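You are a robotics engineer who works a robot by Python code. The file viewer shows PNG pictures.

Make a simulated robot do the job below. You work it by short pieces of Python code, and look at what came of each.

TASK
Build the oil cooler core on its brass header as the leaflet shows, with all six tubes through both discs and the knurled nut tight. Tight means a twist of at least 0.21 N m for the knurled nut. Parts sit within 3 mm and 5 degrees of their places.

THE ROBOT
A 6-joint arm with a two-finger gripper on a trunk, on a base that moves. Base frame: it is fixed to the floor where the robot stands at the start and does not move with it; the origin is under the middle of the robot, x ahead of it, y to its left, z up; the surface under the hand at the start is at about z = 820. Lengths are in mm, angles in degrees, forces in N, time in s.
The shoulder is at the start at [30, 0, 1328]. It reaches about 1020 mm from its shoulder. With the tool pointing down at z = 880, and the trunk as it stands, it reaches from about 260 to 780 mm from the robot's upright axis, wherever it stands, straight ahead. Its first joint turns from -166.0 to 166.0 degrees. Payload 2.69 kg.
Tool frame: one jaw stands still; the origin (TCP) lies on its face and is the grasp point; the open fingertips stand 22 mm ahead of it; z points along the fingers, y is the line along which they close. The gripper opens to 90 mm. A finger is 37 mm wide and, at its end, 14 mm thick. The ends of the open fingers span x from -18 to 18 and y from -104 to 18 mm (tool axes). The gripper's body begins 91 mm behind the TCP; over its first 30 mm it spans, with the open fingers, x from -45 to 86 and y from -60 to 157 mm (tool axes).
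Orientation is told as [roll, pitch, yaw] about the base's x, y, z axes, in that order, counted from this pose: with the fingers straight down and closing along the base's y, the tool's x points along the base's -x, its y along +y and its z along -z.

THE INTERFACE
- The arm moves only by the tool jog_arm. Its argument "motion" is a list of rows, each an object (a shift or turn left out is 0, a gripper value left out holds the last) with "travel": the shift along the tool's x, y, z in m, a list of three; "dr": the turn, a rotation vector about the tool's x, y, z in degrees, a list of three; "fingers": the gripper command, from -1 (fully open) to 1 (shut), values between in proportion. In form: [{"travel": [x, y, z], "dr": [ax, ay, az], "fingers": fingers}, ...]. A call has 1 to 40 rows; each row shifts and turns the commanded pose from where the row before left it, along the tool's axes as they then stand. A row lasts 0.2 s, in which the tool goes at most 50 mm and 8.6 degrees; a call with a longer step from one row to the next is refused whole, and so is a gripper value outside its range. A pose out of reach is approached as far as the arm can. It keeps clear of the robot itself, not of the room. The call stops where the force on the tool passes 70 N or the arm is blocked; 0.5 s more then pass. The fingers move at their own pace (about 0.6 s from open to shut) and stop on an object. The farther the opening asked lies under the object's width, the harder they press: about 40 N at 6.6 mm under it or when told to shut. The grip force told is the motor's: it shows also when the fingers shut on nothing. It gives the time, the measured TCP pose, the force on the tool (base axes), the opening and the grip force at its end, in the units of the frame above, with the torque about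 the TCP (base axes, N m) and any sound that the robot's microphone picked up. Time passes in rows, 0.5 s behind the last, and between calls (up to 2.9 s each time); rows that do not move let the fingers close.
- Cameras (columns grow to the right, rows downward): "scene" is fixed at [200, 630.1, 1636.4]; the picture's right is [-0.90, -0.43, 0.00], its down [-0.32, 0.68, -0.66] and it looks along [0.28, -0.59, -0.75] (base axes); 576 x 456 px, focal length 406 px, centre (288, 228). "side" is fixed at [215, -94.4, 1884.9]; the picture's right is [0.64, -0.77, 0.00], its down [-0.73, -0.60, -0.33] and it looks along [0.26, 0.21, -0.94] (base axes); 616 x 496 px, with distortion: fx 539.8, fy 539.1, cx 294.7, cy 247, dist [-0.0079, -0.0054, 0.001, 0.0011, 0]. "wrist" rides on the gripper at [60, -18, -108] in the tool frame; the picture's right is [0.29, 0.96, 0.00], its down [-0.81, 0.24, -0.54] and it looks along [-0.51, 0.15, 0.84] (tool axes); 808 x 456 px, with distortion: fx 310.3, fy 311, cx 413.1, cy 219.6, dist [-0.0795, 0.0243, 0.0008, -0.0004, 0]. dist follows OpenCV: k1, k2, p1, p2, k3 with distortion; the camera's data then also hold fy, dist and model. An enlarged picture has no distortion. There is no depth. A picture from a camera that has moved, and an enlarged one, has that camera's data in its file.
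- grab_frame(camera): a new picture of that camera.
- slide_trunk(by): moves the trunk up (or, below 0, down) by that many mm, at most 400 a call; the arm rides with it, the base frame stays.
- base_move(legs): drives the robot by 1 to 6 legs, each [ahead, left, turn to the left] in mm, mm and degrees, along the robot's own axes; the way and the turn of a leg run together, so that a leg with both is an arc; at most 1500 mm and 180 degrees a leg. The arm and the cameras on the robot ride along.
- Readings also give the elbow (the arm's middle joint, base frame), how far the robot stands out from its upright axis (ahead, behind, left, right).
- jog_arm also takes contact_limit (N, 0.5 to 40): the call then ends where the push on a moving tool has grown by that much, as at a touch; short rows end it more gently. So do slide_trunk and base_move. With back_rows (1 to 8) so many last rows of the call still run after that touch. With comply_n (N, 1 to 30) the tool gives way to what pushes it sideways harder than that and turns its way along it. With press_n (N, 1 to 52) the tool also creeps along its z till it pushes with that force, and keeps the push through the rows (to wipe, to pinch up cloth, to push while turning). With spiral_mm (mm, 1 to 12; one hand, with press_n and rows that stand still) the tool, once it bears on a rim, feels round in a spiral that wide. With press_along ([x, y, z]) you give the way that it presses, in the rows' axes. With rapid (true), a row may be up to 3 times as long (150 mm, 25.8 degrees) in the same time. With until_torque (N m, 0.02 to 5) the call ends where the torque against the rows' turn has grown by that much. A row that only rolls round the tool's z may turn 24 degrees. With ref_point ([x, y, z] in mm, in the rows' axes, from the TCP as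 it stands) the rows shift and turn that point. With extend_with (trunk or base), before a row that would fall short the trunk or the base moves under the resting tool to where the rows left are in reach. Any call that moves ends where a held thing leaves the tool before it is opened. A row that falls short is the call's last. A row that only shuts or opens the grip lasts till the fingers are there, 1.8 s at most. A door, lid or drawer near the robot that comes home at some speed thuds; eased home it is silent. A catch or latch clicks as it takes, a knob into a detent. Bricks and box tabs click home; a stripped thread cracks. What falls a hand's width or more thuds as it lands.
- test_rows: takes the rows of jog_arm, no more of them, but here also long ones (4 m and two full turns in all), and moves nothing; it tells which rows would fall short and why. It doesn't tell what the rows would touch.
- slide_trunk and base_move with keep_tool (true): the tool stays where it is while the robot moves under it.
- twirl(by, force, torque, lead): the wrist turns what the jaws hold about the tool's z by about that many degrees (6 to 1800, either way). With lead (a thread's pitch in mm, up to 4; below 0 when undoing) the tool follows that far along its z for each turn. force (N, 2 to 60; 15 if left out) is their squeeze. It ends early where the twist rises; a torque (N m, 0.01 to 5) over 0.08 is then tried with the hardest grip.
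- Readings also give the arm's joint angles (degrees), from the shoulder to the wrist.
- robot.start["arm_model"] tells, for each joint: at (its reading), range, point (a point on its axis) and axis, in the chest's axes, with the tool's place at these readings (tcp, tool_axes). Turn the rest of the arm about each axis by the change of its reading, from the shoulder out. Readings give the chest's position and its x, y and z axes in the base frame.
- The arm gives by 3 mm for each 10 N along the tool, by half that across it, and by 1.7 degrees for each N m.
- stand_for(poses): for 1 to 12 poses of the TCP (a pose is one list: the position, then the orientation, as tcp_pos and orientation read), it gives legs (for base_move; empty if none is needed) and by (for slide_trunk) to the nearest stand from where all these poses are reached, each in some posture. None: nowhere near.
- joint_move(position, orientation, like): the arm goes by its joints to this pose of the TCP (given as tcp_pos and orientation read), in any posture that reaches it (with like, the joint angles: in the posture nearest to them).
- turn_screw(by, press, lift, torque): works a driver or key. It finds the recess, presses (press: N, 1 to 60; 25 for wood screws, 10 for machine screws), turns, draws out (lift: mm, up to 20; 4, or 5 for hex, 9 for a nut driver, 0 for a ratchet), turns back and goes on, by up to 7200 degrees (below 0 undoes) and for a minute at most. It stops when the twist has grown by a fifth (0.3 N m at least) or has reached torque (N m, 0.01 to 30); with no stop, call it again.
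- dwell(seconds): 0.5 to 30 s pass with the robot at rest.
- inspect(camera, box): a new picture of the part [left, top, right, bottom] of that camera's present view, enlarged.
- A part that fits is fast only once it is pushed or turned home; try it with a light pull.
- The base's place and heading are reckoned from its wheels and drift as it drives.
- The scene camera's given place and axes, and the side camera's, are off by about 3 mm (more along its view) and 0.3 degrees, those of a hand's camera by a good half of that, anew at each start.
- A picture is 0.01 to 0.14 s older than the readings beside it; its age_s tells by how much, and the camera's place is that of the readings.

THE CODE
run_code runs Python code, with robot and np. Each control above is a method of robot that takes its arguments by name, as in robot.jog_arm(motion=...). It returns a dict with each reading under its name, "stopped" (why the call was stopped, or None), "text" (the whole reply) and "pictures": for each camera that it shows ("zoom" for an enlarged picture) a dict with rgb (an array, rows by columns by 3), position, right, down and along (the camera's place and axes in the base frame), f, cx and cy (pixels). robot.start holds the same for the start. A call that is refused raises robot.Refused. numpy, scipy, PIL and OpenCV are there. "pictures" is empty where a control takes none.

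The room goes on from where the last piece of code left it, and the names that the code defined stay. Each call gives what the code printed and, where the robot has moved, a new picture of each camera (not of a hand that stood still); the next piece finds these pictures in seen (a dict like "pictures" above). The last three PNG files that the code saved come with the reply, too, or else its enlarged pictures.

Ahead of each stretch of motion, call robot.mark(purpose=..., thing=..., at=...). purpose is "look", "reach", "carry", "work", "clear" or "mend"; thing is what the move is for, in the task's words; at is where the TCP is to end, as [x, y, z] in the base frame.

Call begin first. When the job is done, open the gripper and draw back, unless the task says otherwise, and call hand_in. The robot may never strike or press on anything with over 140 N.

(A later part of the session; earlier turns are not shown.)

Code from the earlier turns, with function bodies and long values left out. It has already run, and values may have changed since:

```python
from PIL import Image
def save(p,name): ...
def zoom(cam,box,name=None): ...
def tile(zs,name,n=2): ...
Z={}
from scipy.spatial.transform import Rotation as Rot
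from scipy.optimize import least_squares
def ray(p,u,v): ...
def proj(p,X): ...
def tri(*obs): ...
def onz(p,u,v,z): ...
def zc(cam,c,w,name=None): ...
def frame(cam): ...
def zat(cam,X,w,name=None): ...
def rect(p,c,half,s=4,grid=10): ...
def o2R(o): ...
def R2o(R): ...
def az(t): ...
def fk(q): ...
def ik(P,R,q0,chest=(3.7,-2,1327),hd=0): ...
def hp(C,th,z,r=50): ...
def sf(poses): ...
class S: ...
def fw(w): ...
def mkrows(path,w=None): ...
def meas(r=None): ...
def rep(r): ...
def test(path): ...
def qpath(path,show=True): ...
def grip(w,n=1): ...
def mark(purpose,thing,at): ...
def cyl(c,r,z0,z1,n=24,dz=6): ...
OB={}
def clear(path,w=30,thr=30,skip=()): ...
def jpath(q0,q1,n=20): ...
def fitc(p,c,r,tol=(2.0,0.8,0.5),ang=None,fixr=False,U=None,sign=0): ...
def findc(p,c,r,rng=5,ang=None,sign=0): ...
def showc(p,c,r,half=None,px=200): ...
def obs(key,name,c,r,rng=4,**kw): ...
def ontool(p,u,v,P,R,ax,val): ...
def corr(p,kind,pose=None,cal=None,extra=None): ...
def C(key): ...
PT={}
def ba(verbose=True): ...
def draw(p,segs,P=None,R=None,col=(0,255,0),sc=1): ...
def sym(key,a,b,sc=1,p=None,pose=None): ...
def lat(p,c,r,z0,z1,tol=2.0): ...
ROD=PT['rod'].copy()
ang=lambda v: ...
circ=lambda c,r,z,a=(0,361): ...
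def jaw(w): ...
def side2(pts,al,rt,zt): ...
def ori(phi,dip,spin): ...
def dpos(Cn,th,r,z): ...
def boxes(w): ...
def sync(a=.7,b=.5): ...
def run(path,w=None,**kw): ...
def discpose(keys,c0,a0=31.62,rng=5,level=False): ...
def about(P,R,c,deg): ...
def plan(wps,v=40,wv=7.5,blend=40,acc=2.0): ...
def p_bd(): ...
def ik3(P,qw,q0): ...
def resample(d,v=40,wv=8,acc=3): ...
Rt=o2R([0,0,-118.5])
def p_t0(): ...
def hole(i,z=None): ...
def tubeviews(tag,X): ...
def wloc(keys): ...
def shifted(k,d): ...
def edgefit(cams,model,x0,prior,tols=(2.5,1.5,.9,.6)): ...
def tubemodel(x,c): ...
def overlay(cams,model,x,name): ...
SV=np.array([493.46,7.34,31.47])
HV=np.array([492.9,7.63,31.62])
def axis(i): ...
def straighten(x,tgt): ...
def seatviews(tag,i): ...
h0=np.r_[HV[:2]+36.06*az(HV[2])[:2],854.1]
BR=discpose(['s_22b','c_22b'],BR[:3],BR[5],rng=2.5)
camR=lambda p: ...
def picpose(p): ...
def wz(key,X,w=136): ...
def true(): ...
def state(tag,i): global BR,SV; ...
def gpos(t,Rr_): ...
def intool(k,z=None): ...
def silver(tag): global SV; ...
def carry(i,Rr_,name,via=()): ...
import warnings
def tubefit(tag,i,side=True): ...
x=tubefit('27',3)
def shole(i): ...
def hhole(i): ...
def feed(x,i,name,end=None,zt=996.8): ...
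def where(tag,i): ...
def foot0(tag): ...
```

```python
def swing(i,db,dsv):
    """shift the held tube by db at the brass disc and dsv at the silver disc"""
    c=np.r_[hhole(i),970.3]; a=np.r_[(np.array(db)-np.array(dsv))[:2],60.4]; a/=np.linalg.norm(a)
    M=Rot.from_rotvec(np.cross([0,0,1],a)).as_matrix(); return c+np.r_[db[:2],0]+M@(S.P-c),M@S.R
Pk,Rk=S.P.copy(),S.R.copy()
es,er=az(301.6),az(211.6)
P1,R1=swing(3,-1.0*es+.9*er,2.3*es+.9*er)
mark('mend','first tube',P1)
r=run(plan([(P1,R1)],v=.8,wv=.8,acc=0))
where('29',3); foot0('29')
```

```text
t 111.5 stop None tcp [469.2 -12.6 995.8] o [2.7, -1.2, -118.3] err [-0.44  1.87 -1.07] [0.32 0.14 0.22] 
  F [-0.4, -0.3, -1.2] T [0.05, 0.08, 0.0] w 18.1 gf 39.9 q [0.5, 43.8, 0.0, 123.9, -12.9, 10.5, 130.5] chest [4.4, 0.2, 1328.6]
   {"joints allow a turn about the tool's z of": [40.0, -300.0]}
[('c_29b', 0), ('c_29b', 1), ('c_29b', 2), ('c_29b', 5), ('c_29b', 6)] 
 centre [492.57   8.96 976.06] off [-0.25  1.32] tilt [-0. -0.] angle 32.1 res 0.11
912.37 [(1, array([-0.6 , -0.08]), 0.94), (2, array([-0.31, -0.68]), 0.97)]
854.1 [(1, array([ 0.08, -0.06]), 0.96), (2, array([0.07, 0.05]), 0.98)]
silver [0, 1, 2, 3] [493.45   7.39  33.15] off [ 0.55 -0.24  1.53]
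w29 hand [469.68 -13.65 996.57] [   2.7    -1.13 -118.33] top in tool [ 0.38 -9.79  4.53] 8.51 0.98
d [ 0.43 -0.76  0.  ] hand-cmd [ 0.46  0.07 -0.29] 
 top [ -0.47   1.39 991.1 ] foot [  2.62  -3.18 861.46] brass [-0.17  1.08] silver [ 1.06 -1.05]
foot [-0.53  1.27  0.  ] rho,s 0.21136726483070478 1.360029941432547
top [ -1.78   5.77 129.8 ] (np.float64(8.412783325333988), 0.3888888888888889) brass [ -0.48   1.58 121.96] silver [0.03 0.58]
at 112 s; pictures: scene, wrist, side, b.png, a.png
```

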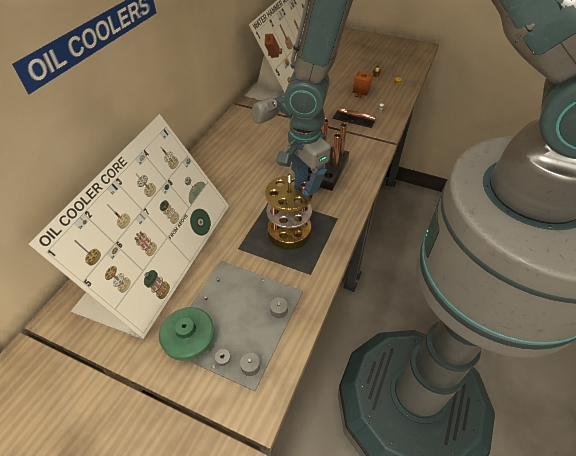

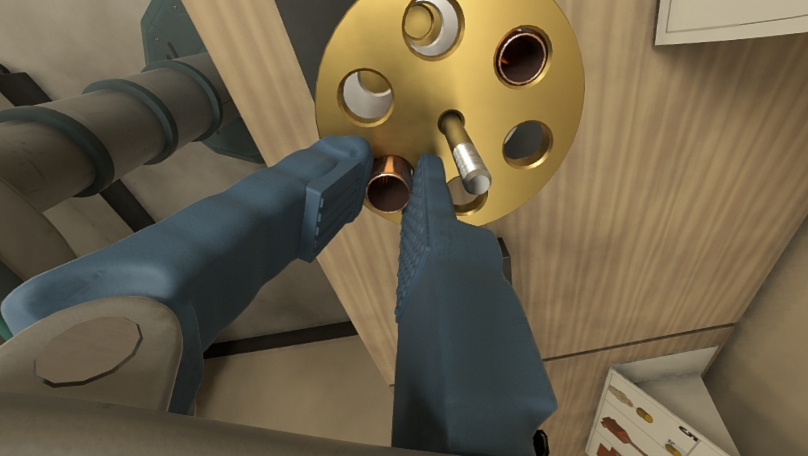

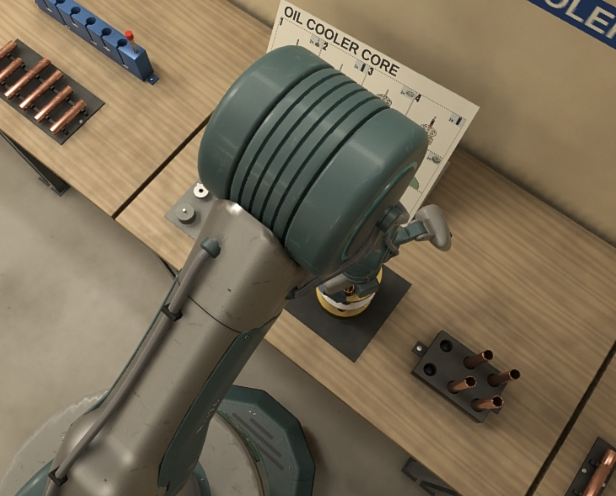

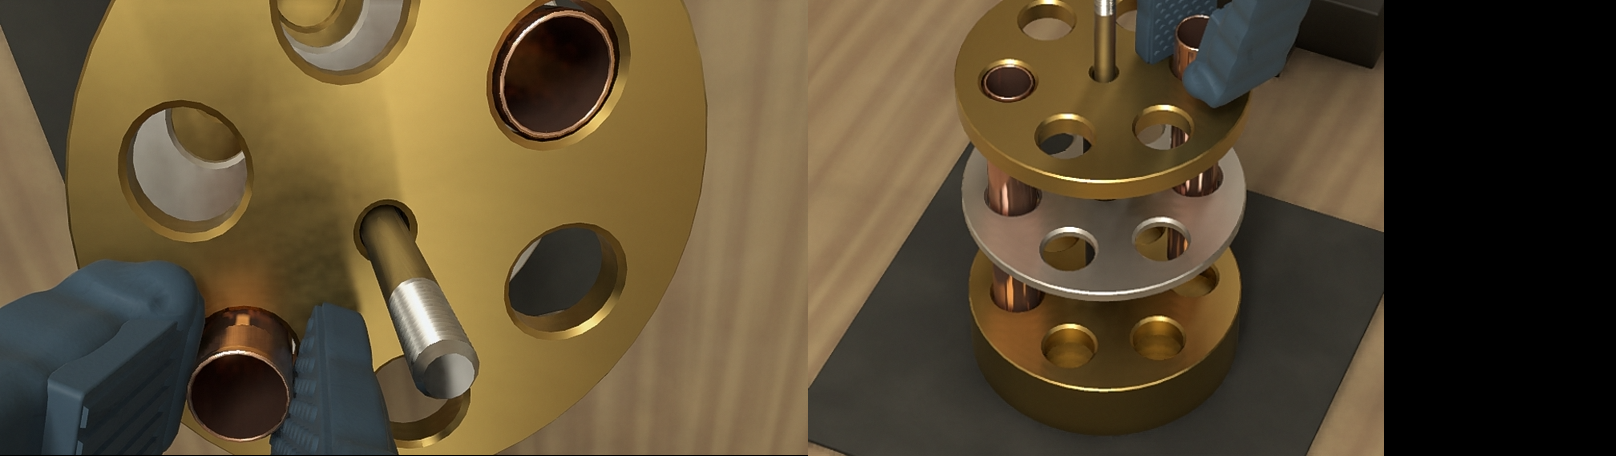

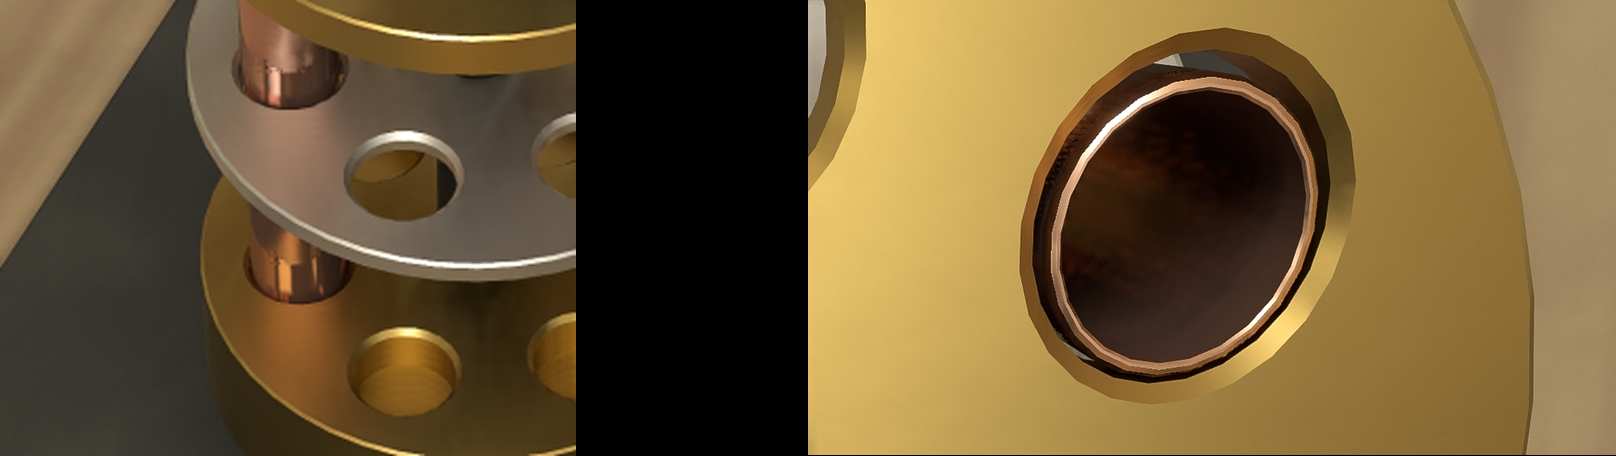

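```python
def state(tag,i):
    global BR
    Z['s_'+tag]=zat('side',BR[:3],96); Z['c_'+tag+'b']=zat('scene',BR[:3],92); Z['c_'+tag+'m']=zat('scene',[*ROD[:2],890],92)
    o=[]; BR[2]=975.28
    for k in ('s_'+tag,'c_'+tag+'b'):
        p=C(k)
        for j in range(6):
            X=np.r_[HV[:2],975.28]+36.06*az(HV[2]+60*j)
            try: c=fitc(p,findc(p,X,11.4,3.5),11.4,(.6,.4))
            except Exception: continue
            if c[2]>.85 and abs(c[1]-11.4)<.15: o.append((j,c[0]))
    s=least_squares(lambda v:np.concatenate([v[:2]+36.06*az(v[2]+60*j)[:2]-c[:2] for j,c in o]+[(v-HV)*.02]),HV,loss='cauchy',f_scale=.2)
    BR=np.array([*s.x[:2],975.28,0,0,s.x[2]]); print('brass',[j for j,_ in o],'off',s.x-HV,'res',np.abs(s.fun).max().round(2))
where('29',3)
P,R=true(); d=np.array([.9,-.6,0]); T=P+d+R@S.Tt; B=P+d+R@S.Bt
def aim(T,B,tT,tB):
    a=(T-B)/np.linalg.norm(T-B); b=np.r_[tT-tB,T[2]-B[2]]; b/=np.linalg.norm(b); M=Rot.from_rotvec(np.cross(a,b)).as_matrix()
    return np.r_[tT,T[2]]+M@(S.P-T),M@S.R
P1,R1=aim(T,B,hhole(3)+.1*es[:2],hhole(3)-1.1*es[:2]); P1[2]=Pk[2]; print(P1-Pk,R2o(R1),R2o(Rk))
```

```text
brass [0, 1, 2, 5] off [0.04 0.62 0.52] res 0.2
silver [0, 1, 2, 3] [493.45   7.39  33.18] off [ 0.55 -0.24  1.56]
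d doubtful [ 0.73 -1.14  0.  ]
w29 hand [469.68 -13.65 996.57] [   2.7    -1.13 -118.33] top in tool [ 0.38 -9.79  4.53] 8.5 0.98
d [ 0.8 -0.2  0. ] hand-cmd [ 0.84  0.63 -0.29] 
 top [ -0.1    1.95 991.1 ] foot [  3.    -2.62 861.46] brass [0.22 0.34] silver [ 1.08 -1.07]
[-1.83 -0.27  0.  ] [   0.35   -0.03 -118.5 ] [   0.26    0.15 -118.5 ]
at 112 s; pictures: b.png
```

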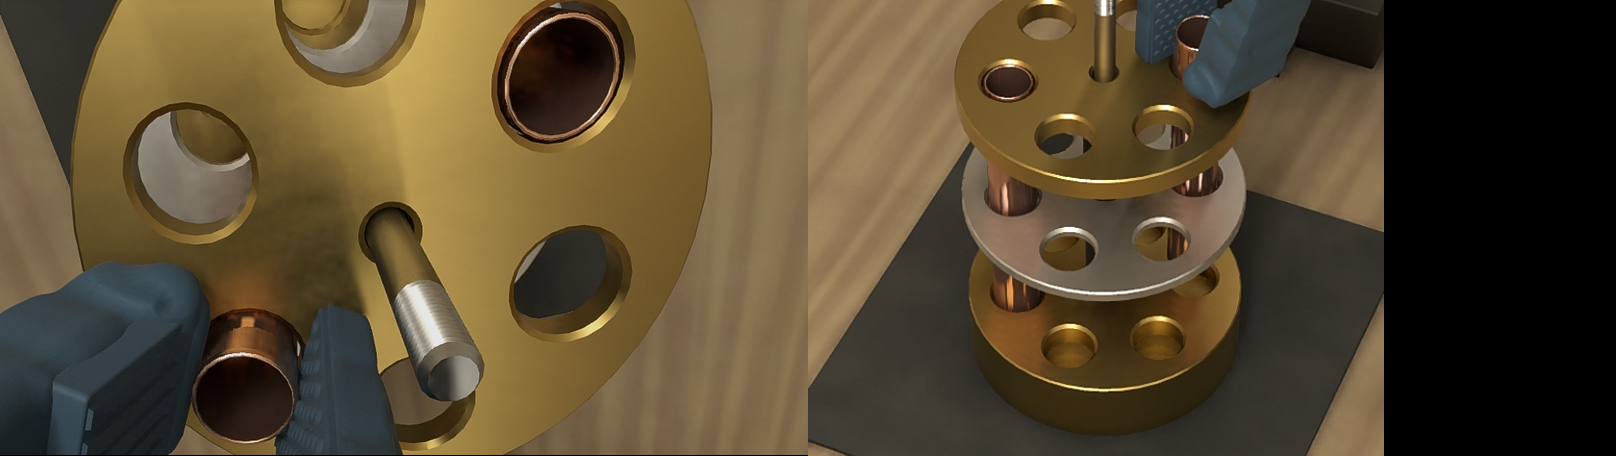

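```python
P1=Pk+[-1.8,.15,0]; R1=Rot.from_rotvec([.25,0,0],degrees=True).as_matrix()@Rk
mark('carry','second tube',P1)
r=run(plan([(P1,R1)],v=1.2,wv=1.2,acc=0))
where('30',3)
h3=np.r_[hhole(3),862.]; Z['c_30f']=zat('scene',h3,45); p=C('c_30f'); Image.fromarray(draw(p,[circ(h3,9.3,862),circ(h3,11.4,854.1)],sc=1.5)).save('a.png')
```

```text
t 112.7 stop None tcp [470.1 -14.4 995.7] o [0.5, 0.3, -118.4] err [ 0.21  1.53 -0.71] [-0.23 -0.28  0.1 ] 
  F [0.8, -1.7, 0.8] T [-0.14, -0.06, 0.0] w 18.1 gf 39.9 q [2.0, 44.1, 0.0, 122.7, 0.5, 12.4, 115.9] chest [4.5, -0.2, 1328.6]
   {"joints allow a turn about the tool's z of": [60.0, -290.0]}
brass [0, 1, 2, 3, 5] off [ 0.54 -0.1  -0.4 ] res 0.32
silver [0, 1, 2, 3] [493.45   7.58  31.69] off [ 0.55 -0.05  0.07]
d doubtful [ 1.44 -1.73  0.  ]
w30 hand [470.09 -14.8  996.89] [   0.42    0.33 -118.33] top in tool [ 0.4  -9.81  4.51] 8.43 0.99
d [ 0.8 -0.2  0. ] hand-cmd [1.01 0.92 0.48] 
 top [  0.19   1.02 991.81] foot [  0.3    1.82 862.05] brass [0.41 0.11] silver [ 0.58 -0.09]
at 113 s; pictures: scene, wrist, side, b.png, a.png
```

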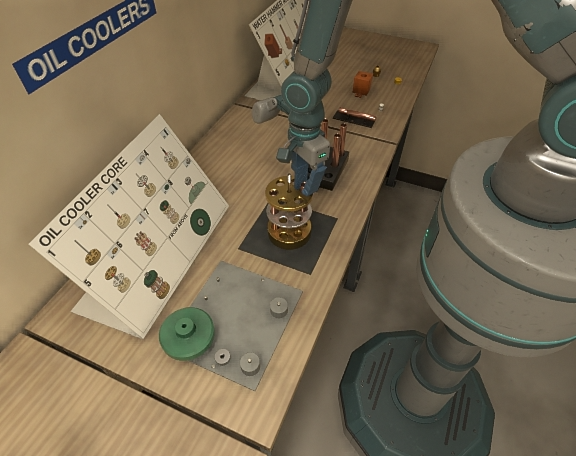

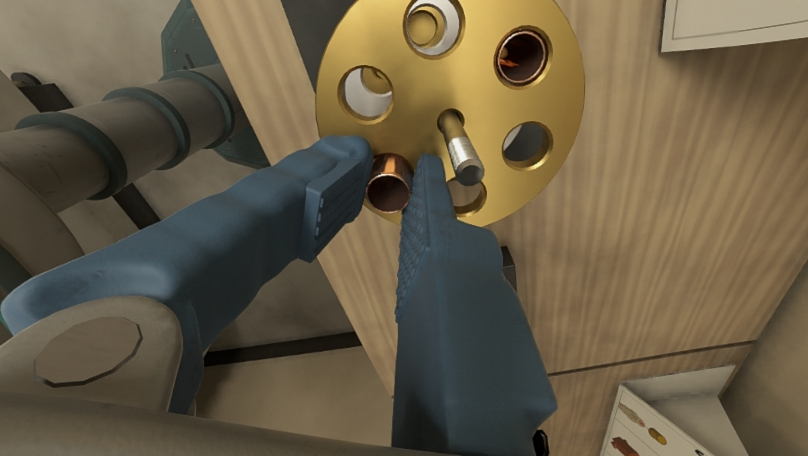

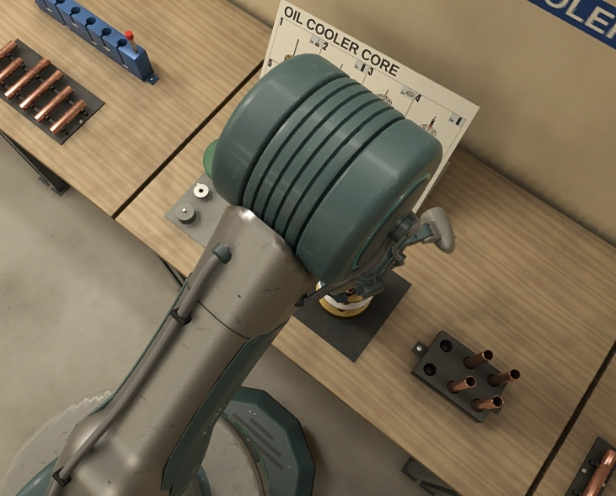

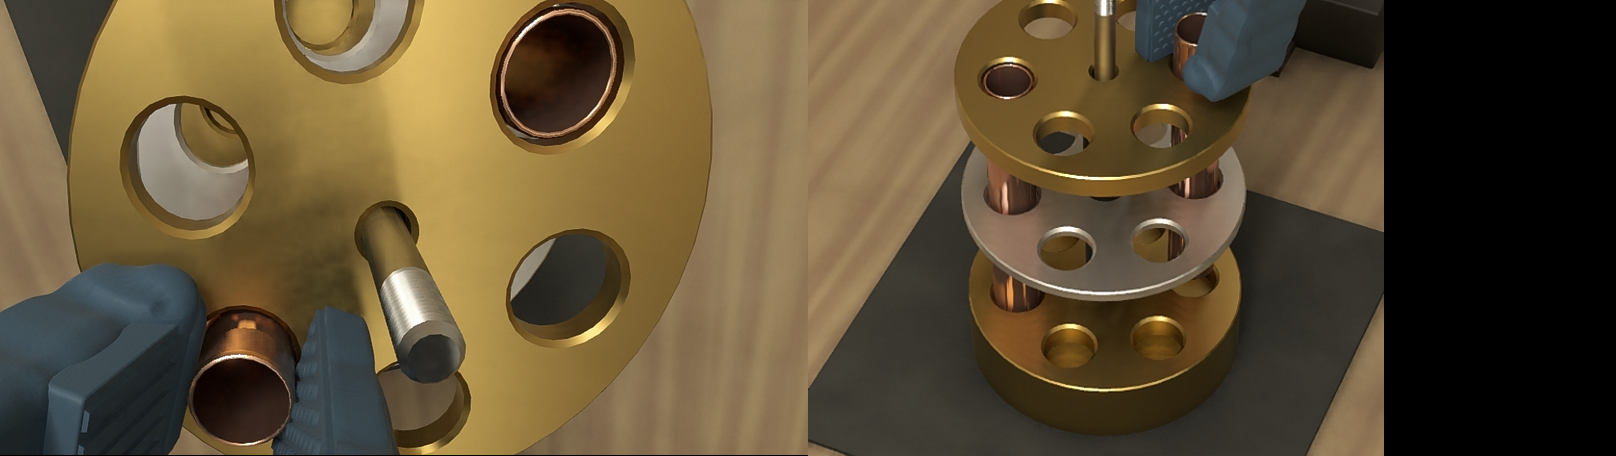

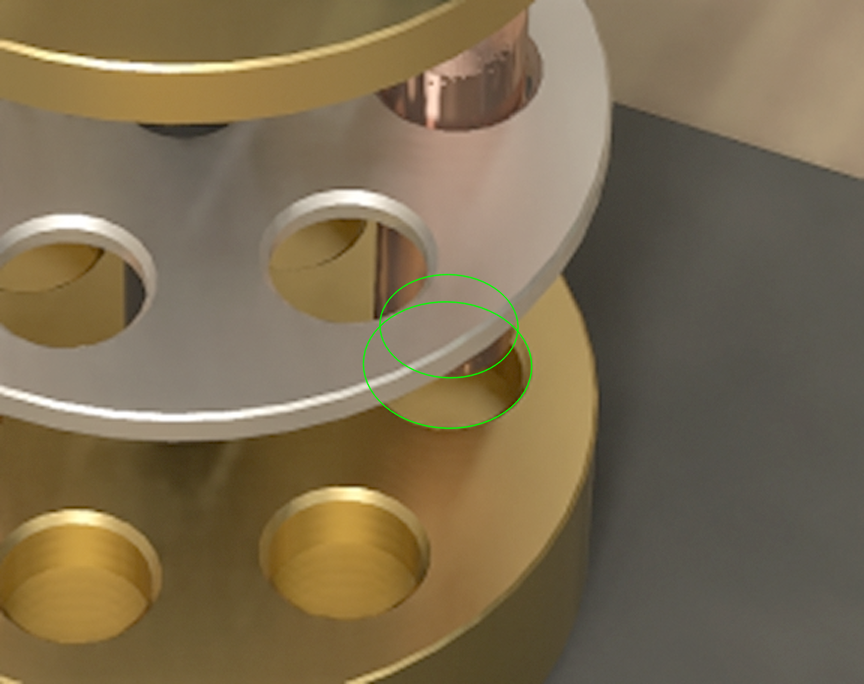

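```python
R1=Rot.from_rotvec([-.05,.45,0],degrees=True).as_matrix()@S.R
print((R1-S.R)@[0,0,134])
mark('clear','second tube',S.P+[0,0,60])
r=run([(S.P,R1)]*3,lambda i,n:[8,8,27][i])
seatviews('31',3); state('31',3); silver('31')
```

```text
[-1.05 -0.12 -0.  ]
t 113.5 stop None tcp [470.4 -15.3 996.1] o [-0.2, 0.3, -118.4] err [ 0.51  0.63 -0.31] [ 0.16 -0.12  0.1 ] 
  F [0.0, -0.3, 0.7] T [0.01, 0.02, 0.03] w 27.0 gf 0.1 q [2.1, 44.2, 0.0, 122.5, 1.0, 13.1, 115.4] chest [4.4, -0.1, 1328.7]
   {'mean force': [0.41, 0.4, 0.58], "joints allow a turn about the tool's z of": [50.0, -290.0]}
brass [0, 1, 2, 5] off [-0.01  0.32 -1.48] res 0.1
silver [0, 1, 2, 3] [493.31   7.66  30.27] off [ 0.41  0.03 -1.35]
at 114 s; pictures: scene, wrist, side, b.png
```

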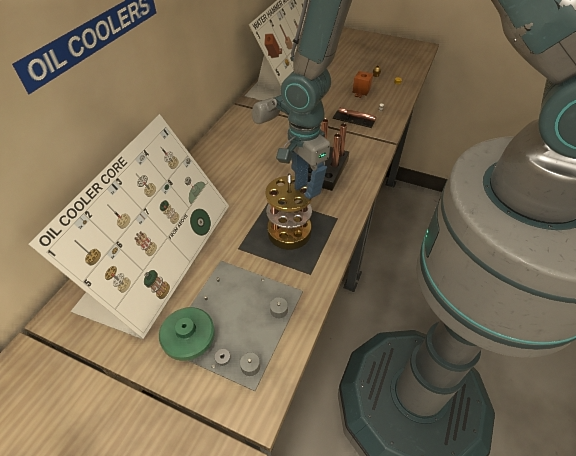

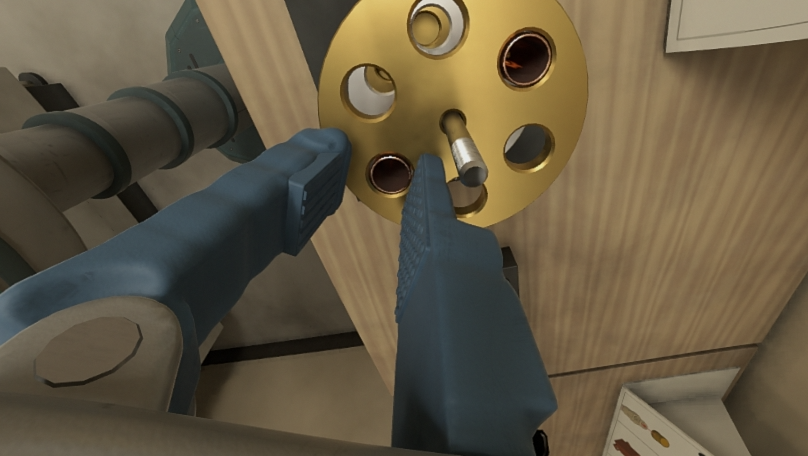

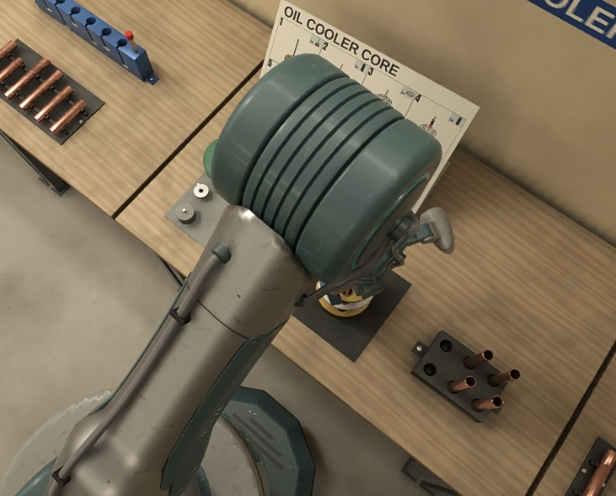

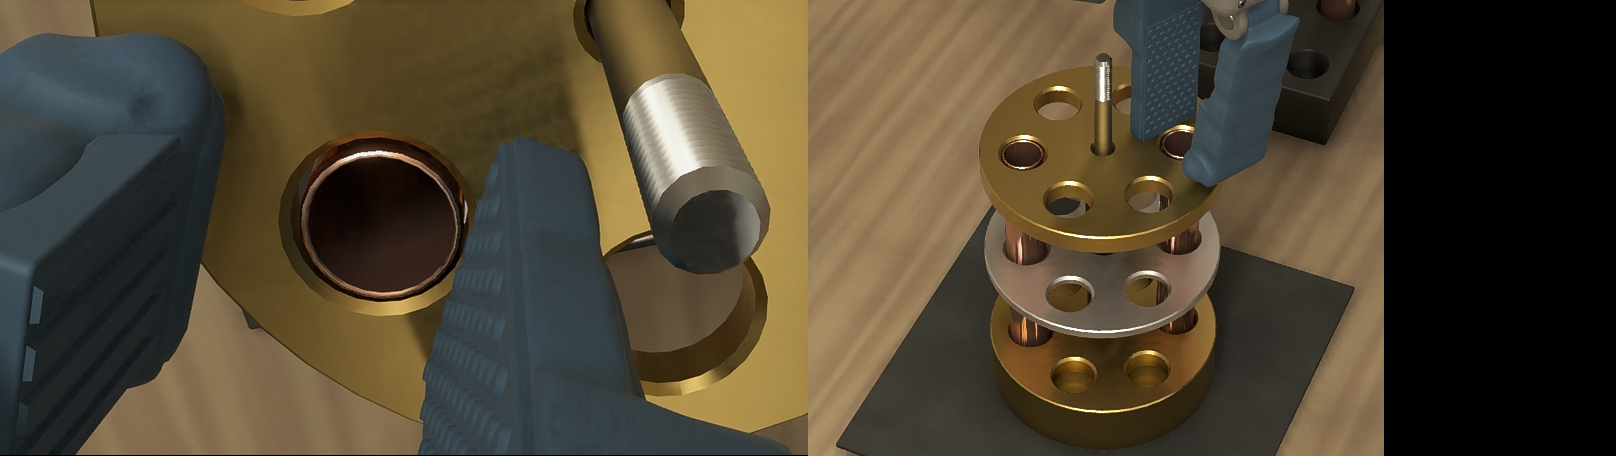

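```python
LEFT=[1,2,4,5]
def fetch(t,Rr_,name,rise=30,via=None):
    LEFT.remove(int(t[1])); OB['tubes']=np.vstack([cyl(PT['t%d'%i],9.5,860,959,8) for i in LEFT]) if LEFT else np.zeros((1,3))
    G=gpos(t,Rr_)
    w=[(S.P+[0,0,rise],None)]+([(via,None)] if via is not None else [])+[(G+Rr_[:,1]*4+[0,0,50],Rr_),(G+Rr_[:,1]*3+[0,0,12],Rr_),(G,Rr_)]
    path=plan(w,blend=[14]+([50] if via is not None else [])+[22,6,0],acc=3)
    clear(path[:3],27,20); clear(path[3:],31,20)
    mark('reach',name,G); run(path,lambda i,n:27 if i<3 else 31)
    wz('w_g',PT[t],200); return intool('w_g',959.1)
L=fetch('t1',Rt,'third tube',35,[490,-100,1030])
assert abs(L[0])<3 and -12.2<L[1]<-9.5 and 2.5<L[2]<6.3
grip(8,2)
r=carry(4,Rt,'third tube',[[500,-110]])
state('32',4); silver('32')
x=tubefit('32',4)
```

```text
clearance {('rod', 'ff'): (9.1, 0), ('rod', 'ff2'): (5.7, 0), ('spB', 'ff'): (17.3, 0), ('bdA', 'ff'): (7.5, 0), ('bdA', 'mf'): (4.7, 0)}
clearance {('tubes', 'ff'): (18.6, 8), ('tubes', 'mf'): (2.9, 8), ('tubes', 'mf1'): (4.6, 8)}
t 116.9 stop None tcp [ 538.5 -265.9  964.6] o [0.2, 0.0, -118.4] err [ 0.37 -0.06  1.3 ] [-0.1  -0.18  0.1 ] 
  F [-0.2, 0.2, -0.5] T [0.0, -0.02, -0.01] w 30.9 gf 0.1 q [27.6, 56.5, 0.0, 96.1, -0.1, 27.0, 90.9] chest [5.3, -2.6, 1327.0]
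   {"joints allow a turn about the tool's z of": [80.0, -260.0]}
w_g hand [ 537.8  -266.12  965.03] [   0.07   -0.   -118.45] top in tool [ -0.8  -11.51   5.91] 8.48 1.0
t 117.9 stop None tcp [ 538.5 -265.7  965. ] o [0.3, -0.1, -118.4] err [0.37 0.14 1.7 ] [-0.23 -0.22  0.1 ] 
  F [0.1, -0.2, 1.6] T [-0.11, -0.02, -0.01] w 18.0 gf 39.5 q [27.5, 56.5, 0.0, 96.2, -0.4, 26.9, 91.2] chest [5.2, -2.6, 1327.0]
   {'mean force': [0.07, -0.09, 0.36], "joints allow a turn about the tool's z of": [80.0, -260.0]}
foot r,z [(271, 835), (271, 854), (271, 886), (261, 923), (234, 950), (198, 963), (161, 976), (124, 987), (86, 991), (54, 991), (37, 986), (37, 980)]
t 121.3 stop None tcp [ 502.7  -33.3 1113.4] o [0.1, 0.0, -118.4] err [-0.4  1.1 -1.6] [-0.05 -0.09  0.1 ] 
  F [-0.3, -0.6, 0.2] T [-0.01, 0.03, 0.04] w 18.0 gf 39.7 q [3.9, 31.2, 0.0, 118.0, -0.2, 30.6, 114.7] chest [4.3, 0.0, 1327.4]
   {"joints allow a turn about the tool's z of": [50.0, -280.0]}
brass [0, 1, 2, 3, 5] off [-0.04  0.45 -1.42] res 0.03
silver [0, 1, 2, 3, 4] [493.33   7.72  30.34] off [ 0.43  0.09 -1.28]
d [ 0.66 -0.17  0.  ] 10 hand-cmd [ 0.57  0.66 -0.64] [   0.13    0.08 -118.31] fit 0.78 
 in hand [-0.02 -9.76  5.21] [ -1.12 -12.81 134.94] top off [ 2.09 -1.14] foot off [-0.77 -0.65] foot z 979.4
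at 121 s; pictures: scene, wrist, side, a.png
```

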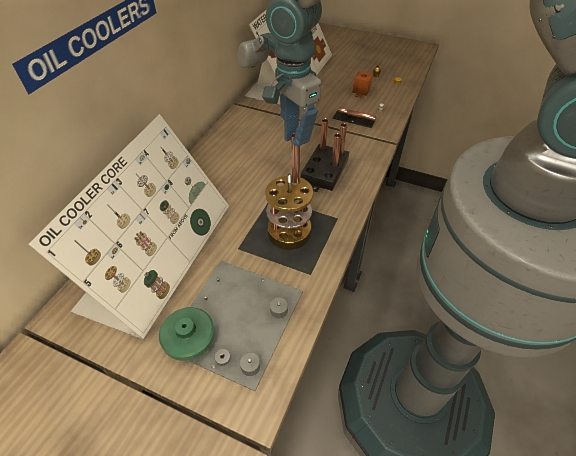

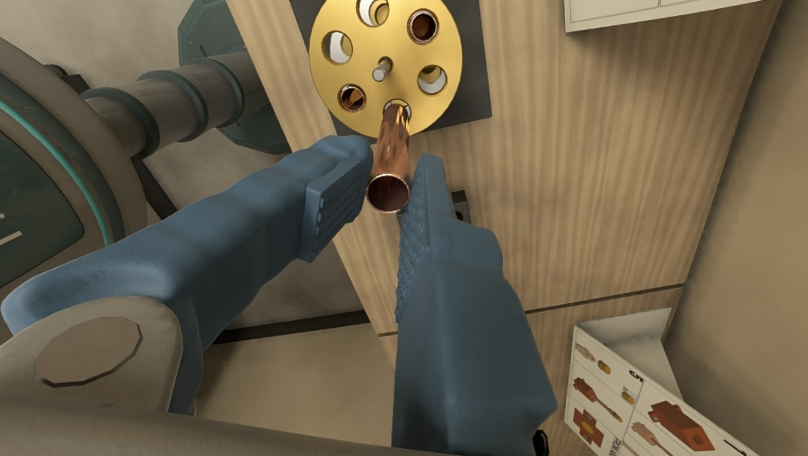

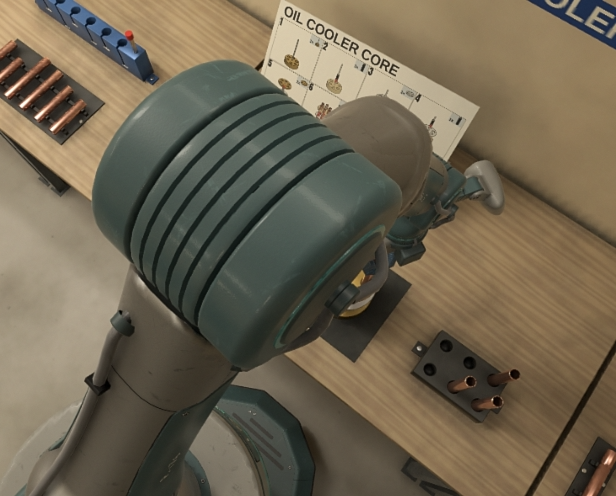

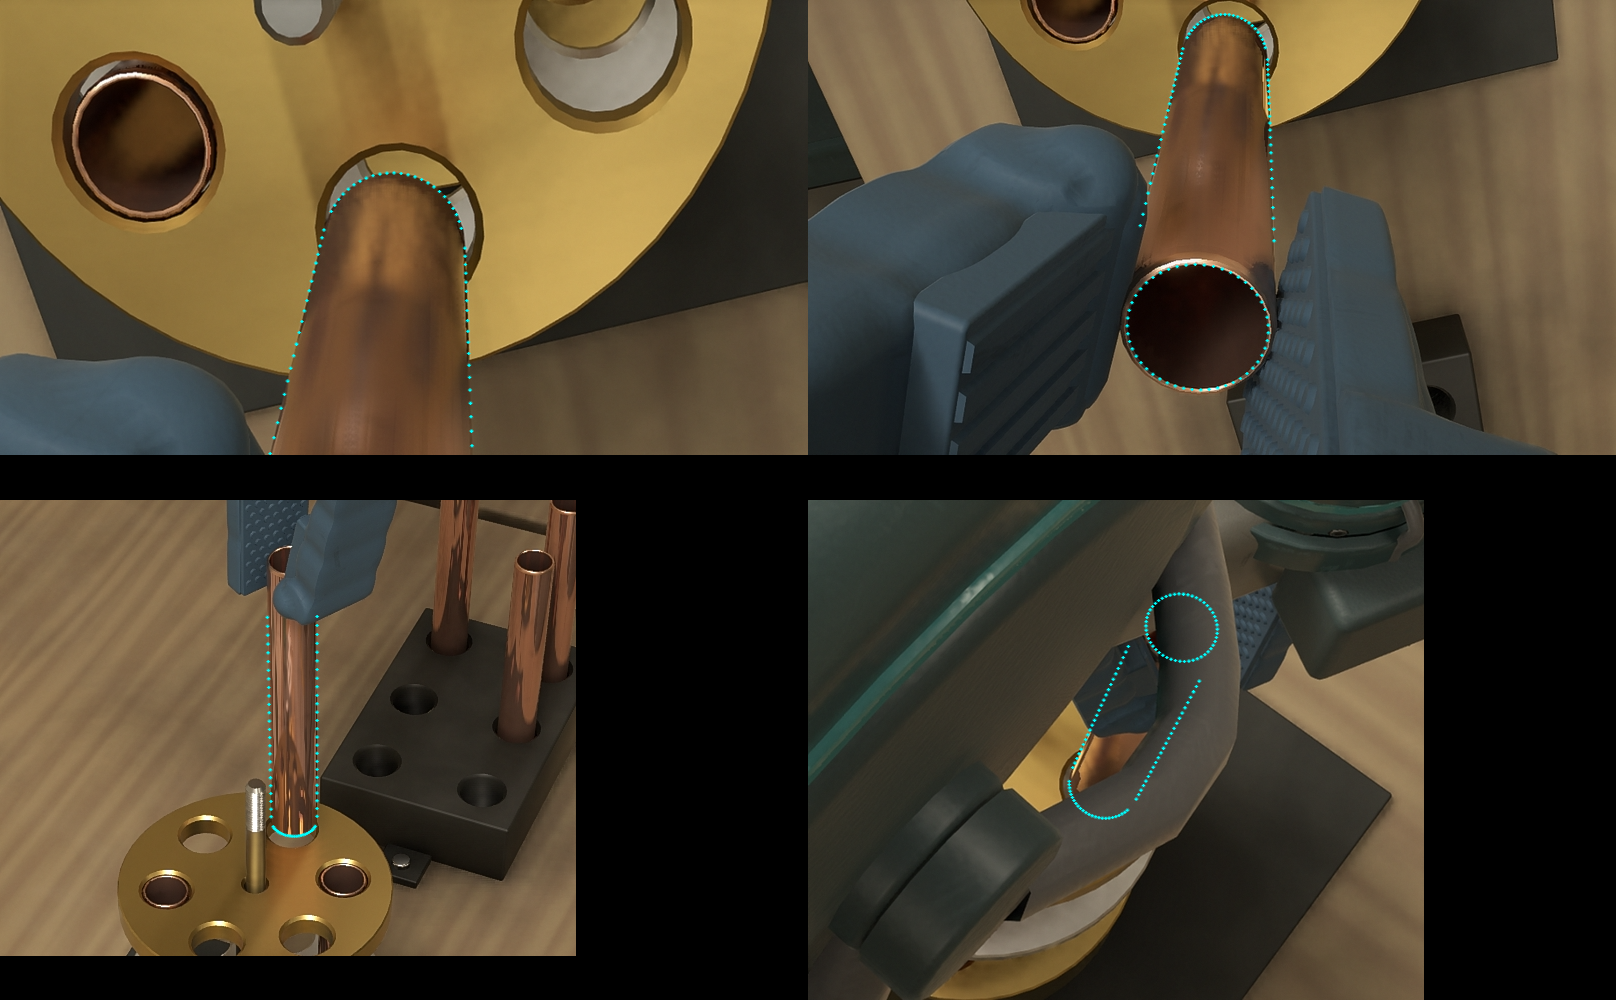

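```python
def feed(x,i,name,frac=.4,zt=996.8):
    P,R=true(); T=x[:3]; B=np.array([x[3],x[4],x[2]-x[5]]); a=(T-B)/np.linalg.norm(T-B)
    yv=R[:,1]; xv=R[:,0]
    lean=np.r_[xv[:2]*(a[:2]@xv[:2])+yv[:2]*(-R[:2,2]@yv[:2]+frac*(a@yv)),1]
    M=Rot.from_rotvec(np.cross(lean/np.linalg.norm(lean),[0,0,1])).as_matrix(); R1=M@S.R
    at=lambda xy,z: np.r_[xy,z]+M@(S.P-B)
    dT=M@(T-B); e=hhole(i)+yv[:2]*.5-dT[:2]
    W=[at(hole(i)[:2],976.5),at(hole(i)[:2],969),at(shole(i),917),at(shole(i),908),at(e,0)]; W[-1][2]=zt
    path=[(W[0],R1),(W[1],R1)]+[(W[1]+(W[2]-W[1])*u,R1) for u in np.linspace(0,1,6)[1:]]+[(W[3],R1)]+[(W[3]+(W[4]-W[3])*u,R1) for u in np.linspace(0,1,6)[1:]]
    mark('carry',name,W[-1]); return run(path,contact_limit=7)
r=feed(x,4,'third tube',.42)
where('33',4)
```

```text
t 126.6 stop None tcp [500.5 -33.7 995.7] o [0.3, 0.2, -118.5] err [-1.82  0.25 -1.1 ] [-0.12  0.22 -0.  ] 
  F [0.4, 1.6, -0.3] T [0.04, 0.01, -0.03] w 18.0 gf 40.1 q [4.2, 45.9, 0.0, 117.1, 0.5, 16.3, 113.8] chest [4.8, 0.1, 1327.4]
   {"joints allow a turn about the tool's z of": [60.0, -280.0]}
brass [1, 2, 3, 5] off [ 0.09 -0.74 -0.95] res 0.47
silver [0, 1, 2, 3] [493.34   7.52  30.02] off [ 0.44 -0.11 -1.6 ]
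d doubtful [ 1.69 -0.78  0.  ]
w33 hand [500.76 -33.65 996.72] [   0.34    0.37 -118.37] top in tool [ 0.42 -9.88  4.51] 8.32 0.99
d [ 0.8 -0.2  0. ] hand-cmd [-0.76  0.1  -0.08] 
 top [ -0.91  -0.79 991.45] foot [ -3.04   0.06 861.7 ] brass [-0.51 -0.75] silver [-0.57 -0.13]
at 127 s; pictures: scene, wrist, side, b.png
```

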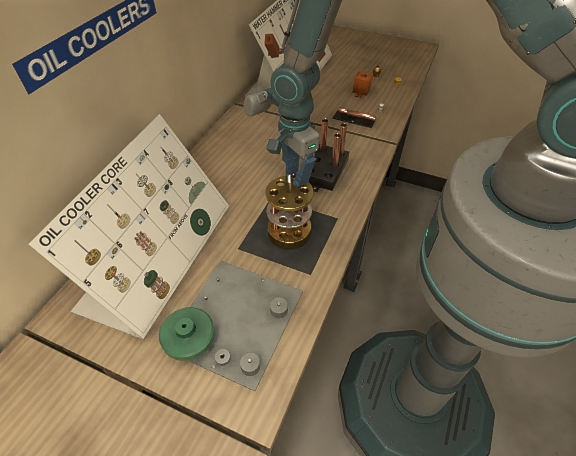

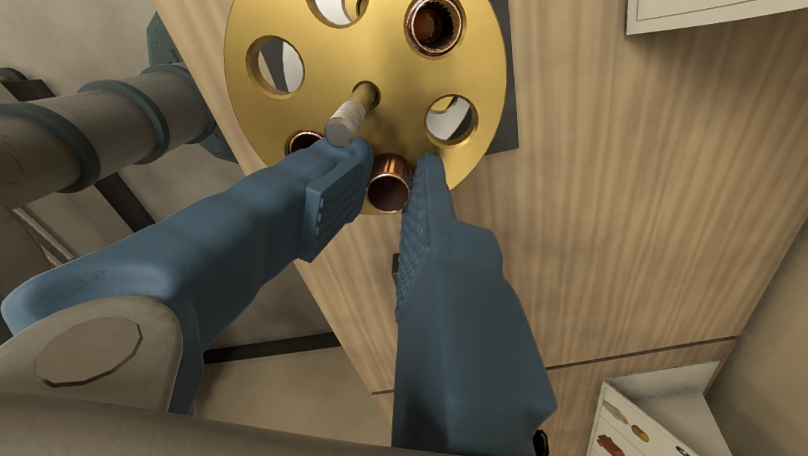

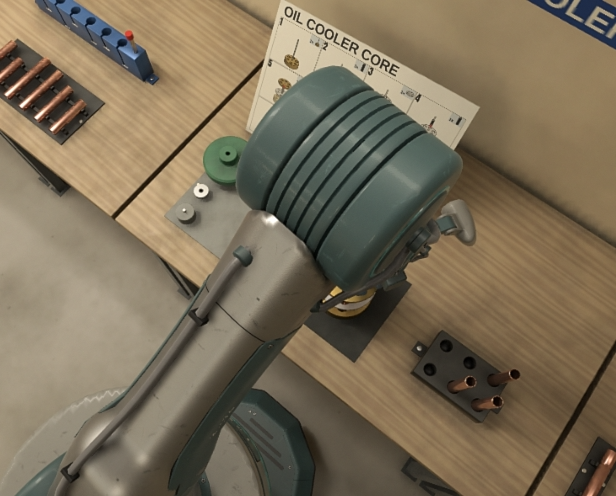

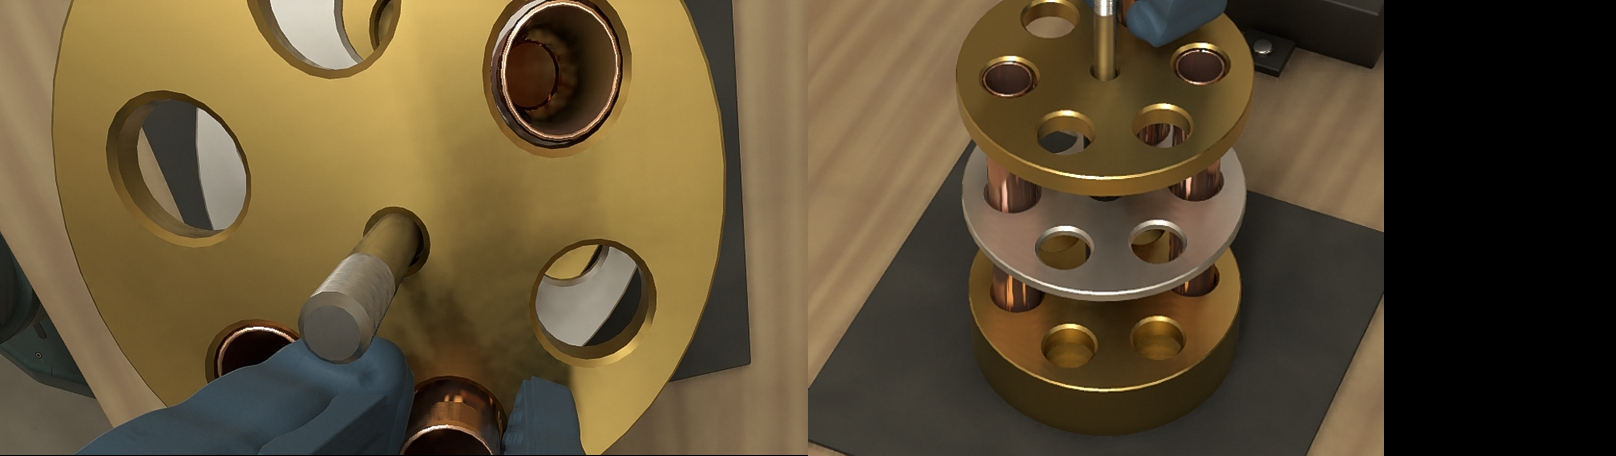

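```python
def release(name,trim=(0,0)):
    P1=S.P+np.r_[trim,0]; mark('clear',name,S.P+[0,0,40])
    if np.linalg.norm(trim)>0: return run([(P1,S.R)]*3,lambda i,n:[8,8,27][i])
    return run([(P1,S.R)],27)
release('third tube',(.7,1.0))
seatviews('34',4); state('34',4); silver('34')
```

```text
t 127.5 stop None tcp [502.3 -32.5 995.6] o [0.3, 0.2, -118.4] err [-0.72  0.45 -1.2 ] [-0.12  0.22  0.1 ] 
  F [-1.1, -0.5, -0.6] T [-0.03, 0.0, 0.01] w 26.8 gf 0.0 q [4.0, 45.9, 0.0, 117.0, 0.1, 16.5, 114.2] chest [4.6, 0.0, 1327.5]
   {'mean force': [-0.17, -0.2, -0.36], "joints allow a turn about the tool's z of": [60.0, -280.0]}
brass [1, 2, 3, 5] off [ 0.17 -0.16 -0.56] res 0.17
silver [0, 1, 2, 3] [493.38   7.66  30.28] off [ 0.48  0.03 -1.34]
at 128 s; pictures: scene, wrist, side, b.png
```

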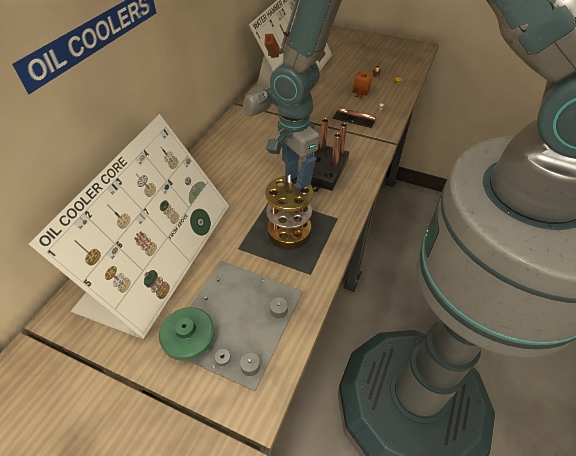

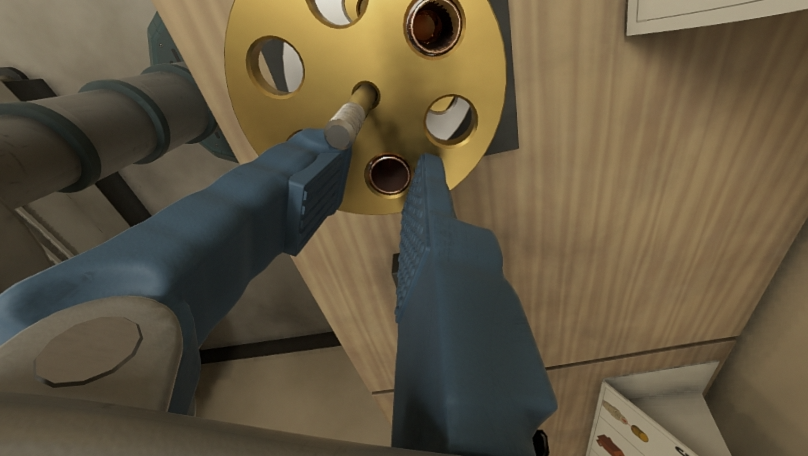

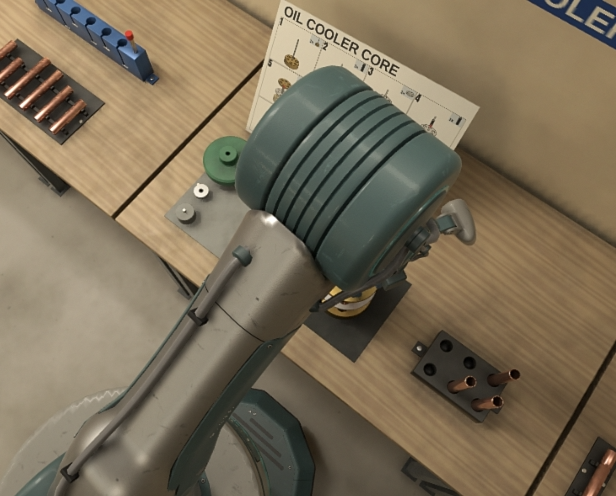

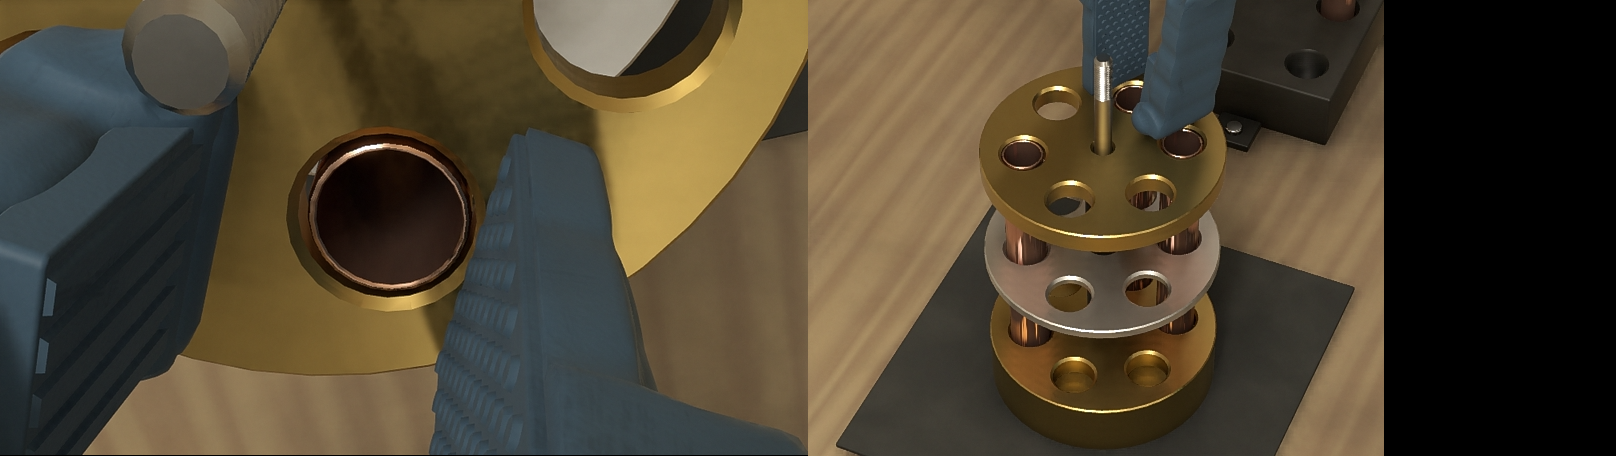

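```python
def gpos(t,Rr_): return np.r_[PT[t][:2],962.8]+Rr_[:,1]*10.5+np.array([.1,.8,0])
L=fetch('t4',Rt,'fourth tube',25,[497,-110,1025])
assert abs(L[0])<3 and -12.2<L[1]<-9.5 and 2<L[2]<6.3
grip(8,2)
r=carry(1,Rt,'fourth tube',[[464,-90],[460,38]])
state('35',1); silver('35')
x=tubefit('35',1)
```

```text
clearance {('rod', 'mf'): (8.2, 0), ('rod', 'mf1'): (8.3, 0), ('rod', 'mf2'): (5.9, 0), ('spB', 'mf'): (16.4, 0), ('bdA', 'ff'): (6.0, 0), ('bdA', 'mf'): (5.4, 0)}
clearance {('tubes', 'ff'): (18.2, 6)}
t 130.6 stop None tcp [ 480.  -267.   960.3] o [0.2, -0.1, -118.7] err [-1.55  0.45 -2.5 ] [-0.18 -0.13 -0.2 ] 
  F [0.2, 0.1, -1.1] T [0.0, -0.01, 0.01] w 31.0 gf 0.0 q [30.6, 53.4, 0.0, 105.8, -0.2, 20.4, 88.4] chest [4.6, -2.1, 1328.1]
   {"joints allow a turn about the tool's z of": [80.0, -260.0]}
w_g hand [ 481.   -266.    962.03] [   0.2     0.03 -118.76] top in tool [ -0.27 -11.05   2.89] 8.4 0.96
t 131.6 stop None tcp [ 480.  -266.5  960.3] o [0.1, -0.1, -118.7] err [-1.55  0.95 -2.5 ] [-0.14 -0.04 -0.2 ] 
  F [-0.7, -0.1, 0.1] T [-0.02, -0.07, 0.02] w 18.0 gf 39.7 q [30.6, 53.4, 0.0, 105.8, -0.1, 20.5, 88.4] chest [4.6, -2.1, 1328.0]
   {'mean force': [0.17, -0.01, 0.33], "joints allow a turn about the tool's z of": [80.0, -260.0]}
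foot r,z [(271, 834), (271, 854), (271, 888), (260, 925), (229, 950), (192, 962), (155, 974), (118, 985), (80, 991), (47, 991), (32, 991), (37, 991), (35, 987), (35, 980)]
t 135.4 stop None tcp [ 502.3   37.3 1113.5] o [0.2, -0.1, -118.7] err [-0.23  0.07 -1.5 ] [-0.18 -0.13 -0.2 ] 
  F [0.3, 0.5, -1.4] T [0.02, -0.04, 0.04] w 18.0 gf 39.8 q [-4.6, 31.0, 0.0, 118.1, -0.3, 30.6, 123.7] chest [3.9, -0.1, 1327.6]
   {"joints allow a turn about the tool's z of": [50.0, -290.0]}
brass [0, 2, 3, 4, 5, 0, 1, 2, 3, 4] off [ 0.12  0.   -0.59] res 0.18
silver [0, 1, 2, 3, 5] [493.48   7.76  30.57] off [ 0.58  0.13 -1.05]
d [ 0.61 -0.85  0.  ] 10 hand-cmd [ 0.35 -0.88 -0.46] [   0.16    0.01 -118.81] fit 0.77 
 in hand [-0.76 -9.78  2.83] [ -1.   -11.1  132.57] top off [ 1.58 -3.3 ] foot off [ 0.63 -3.02] foot z 981.9
at 135 s; pictures: scene, wrist, side, a.png
```

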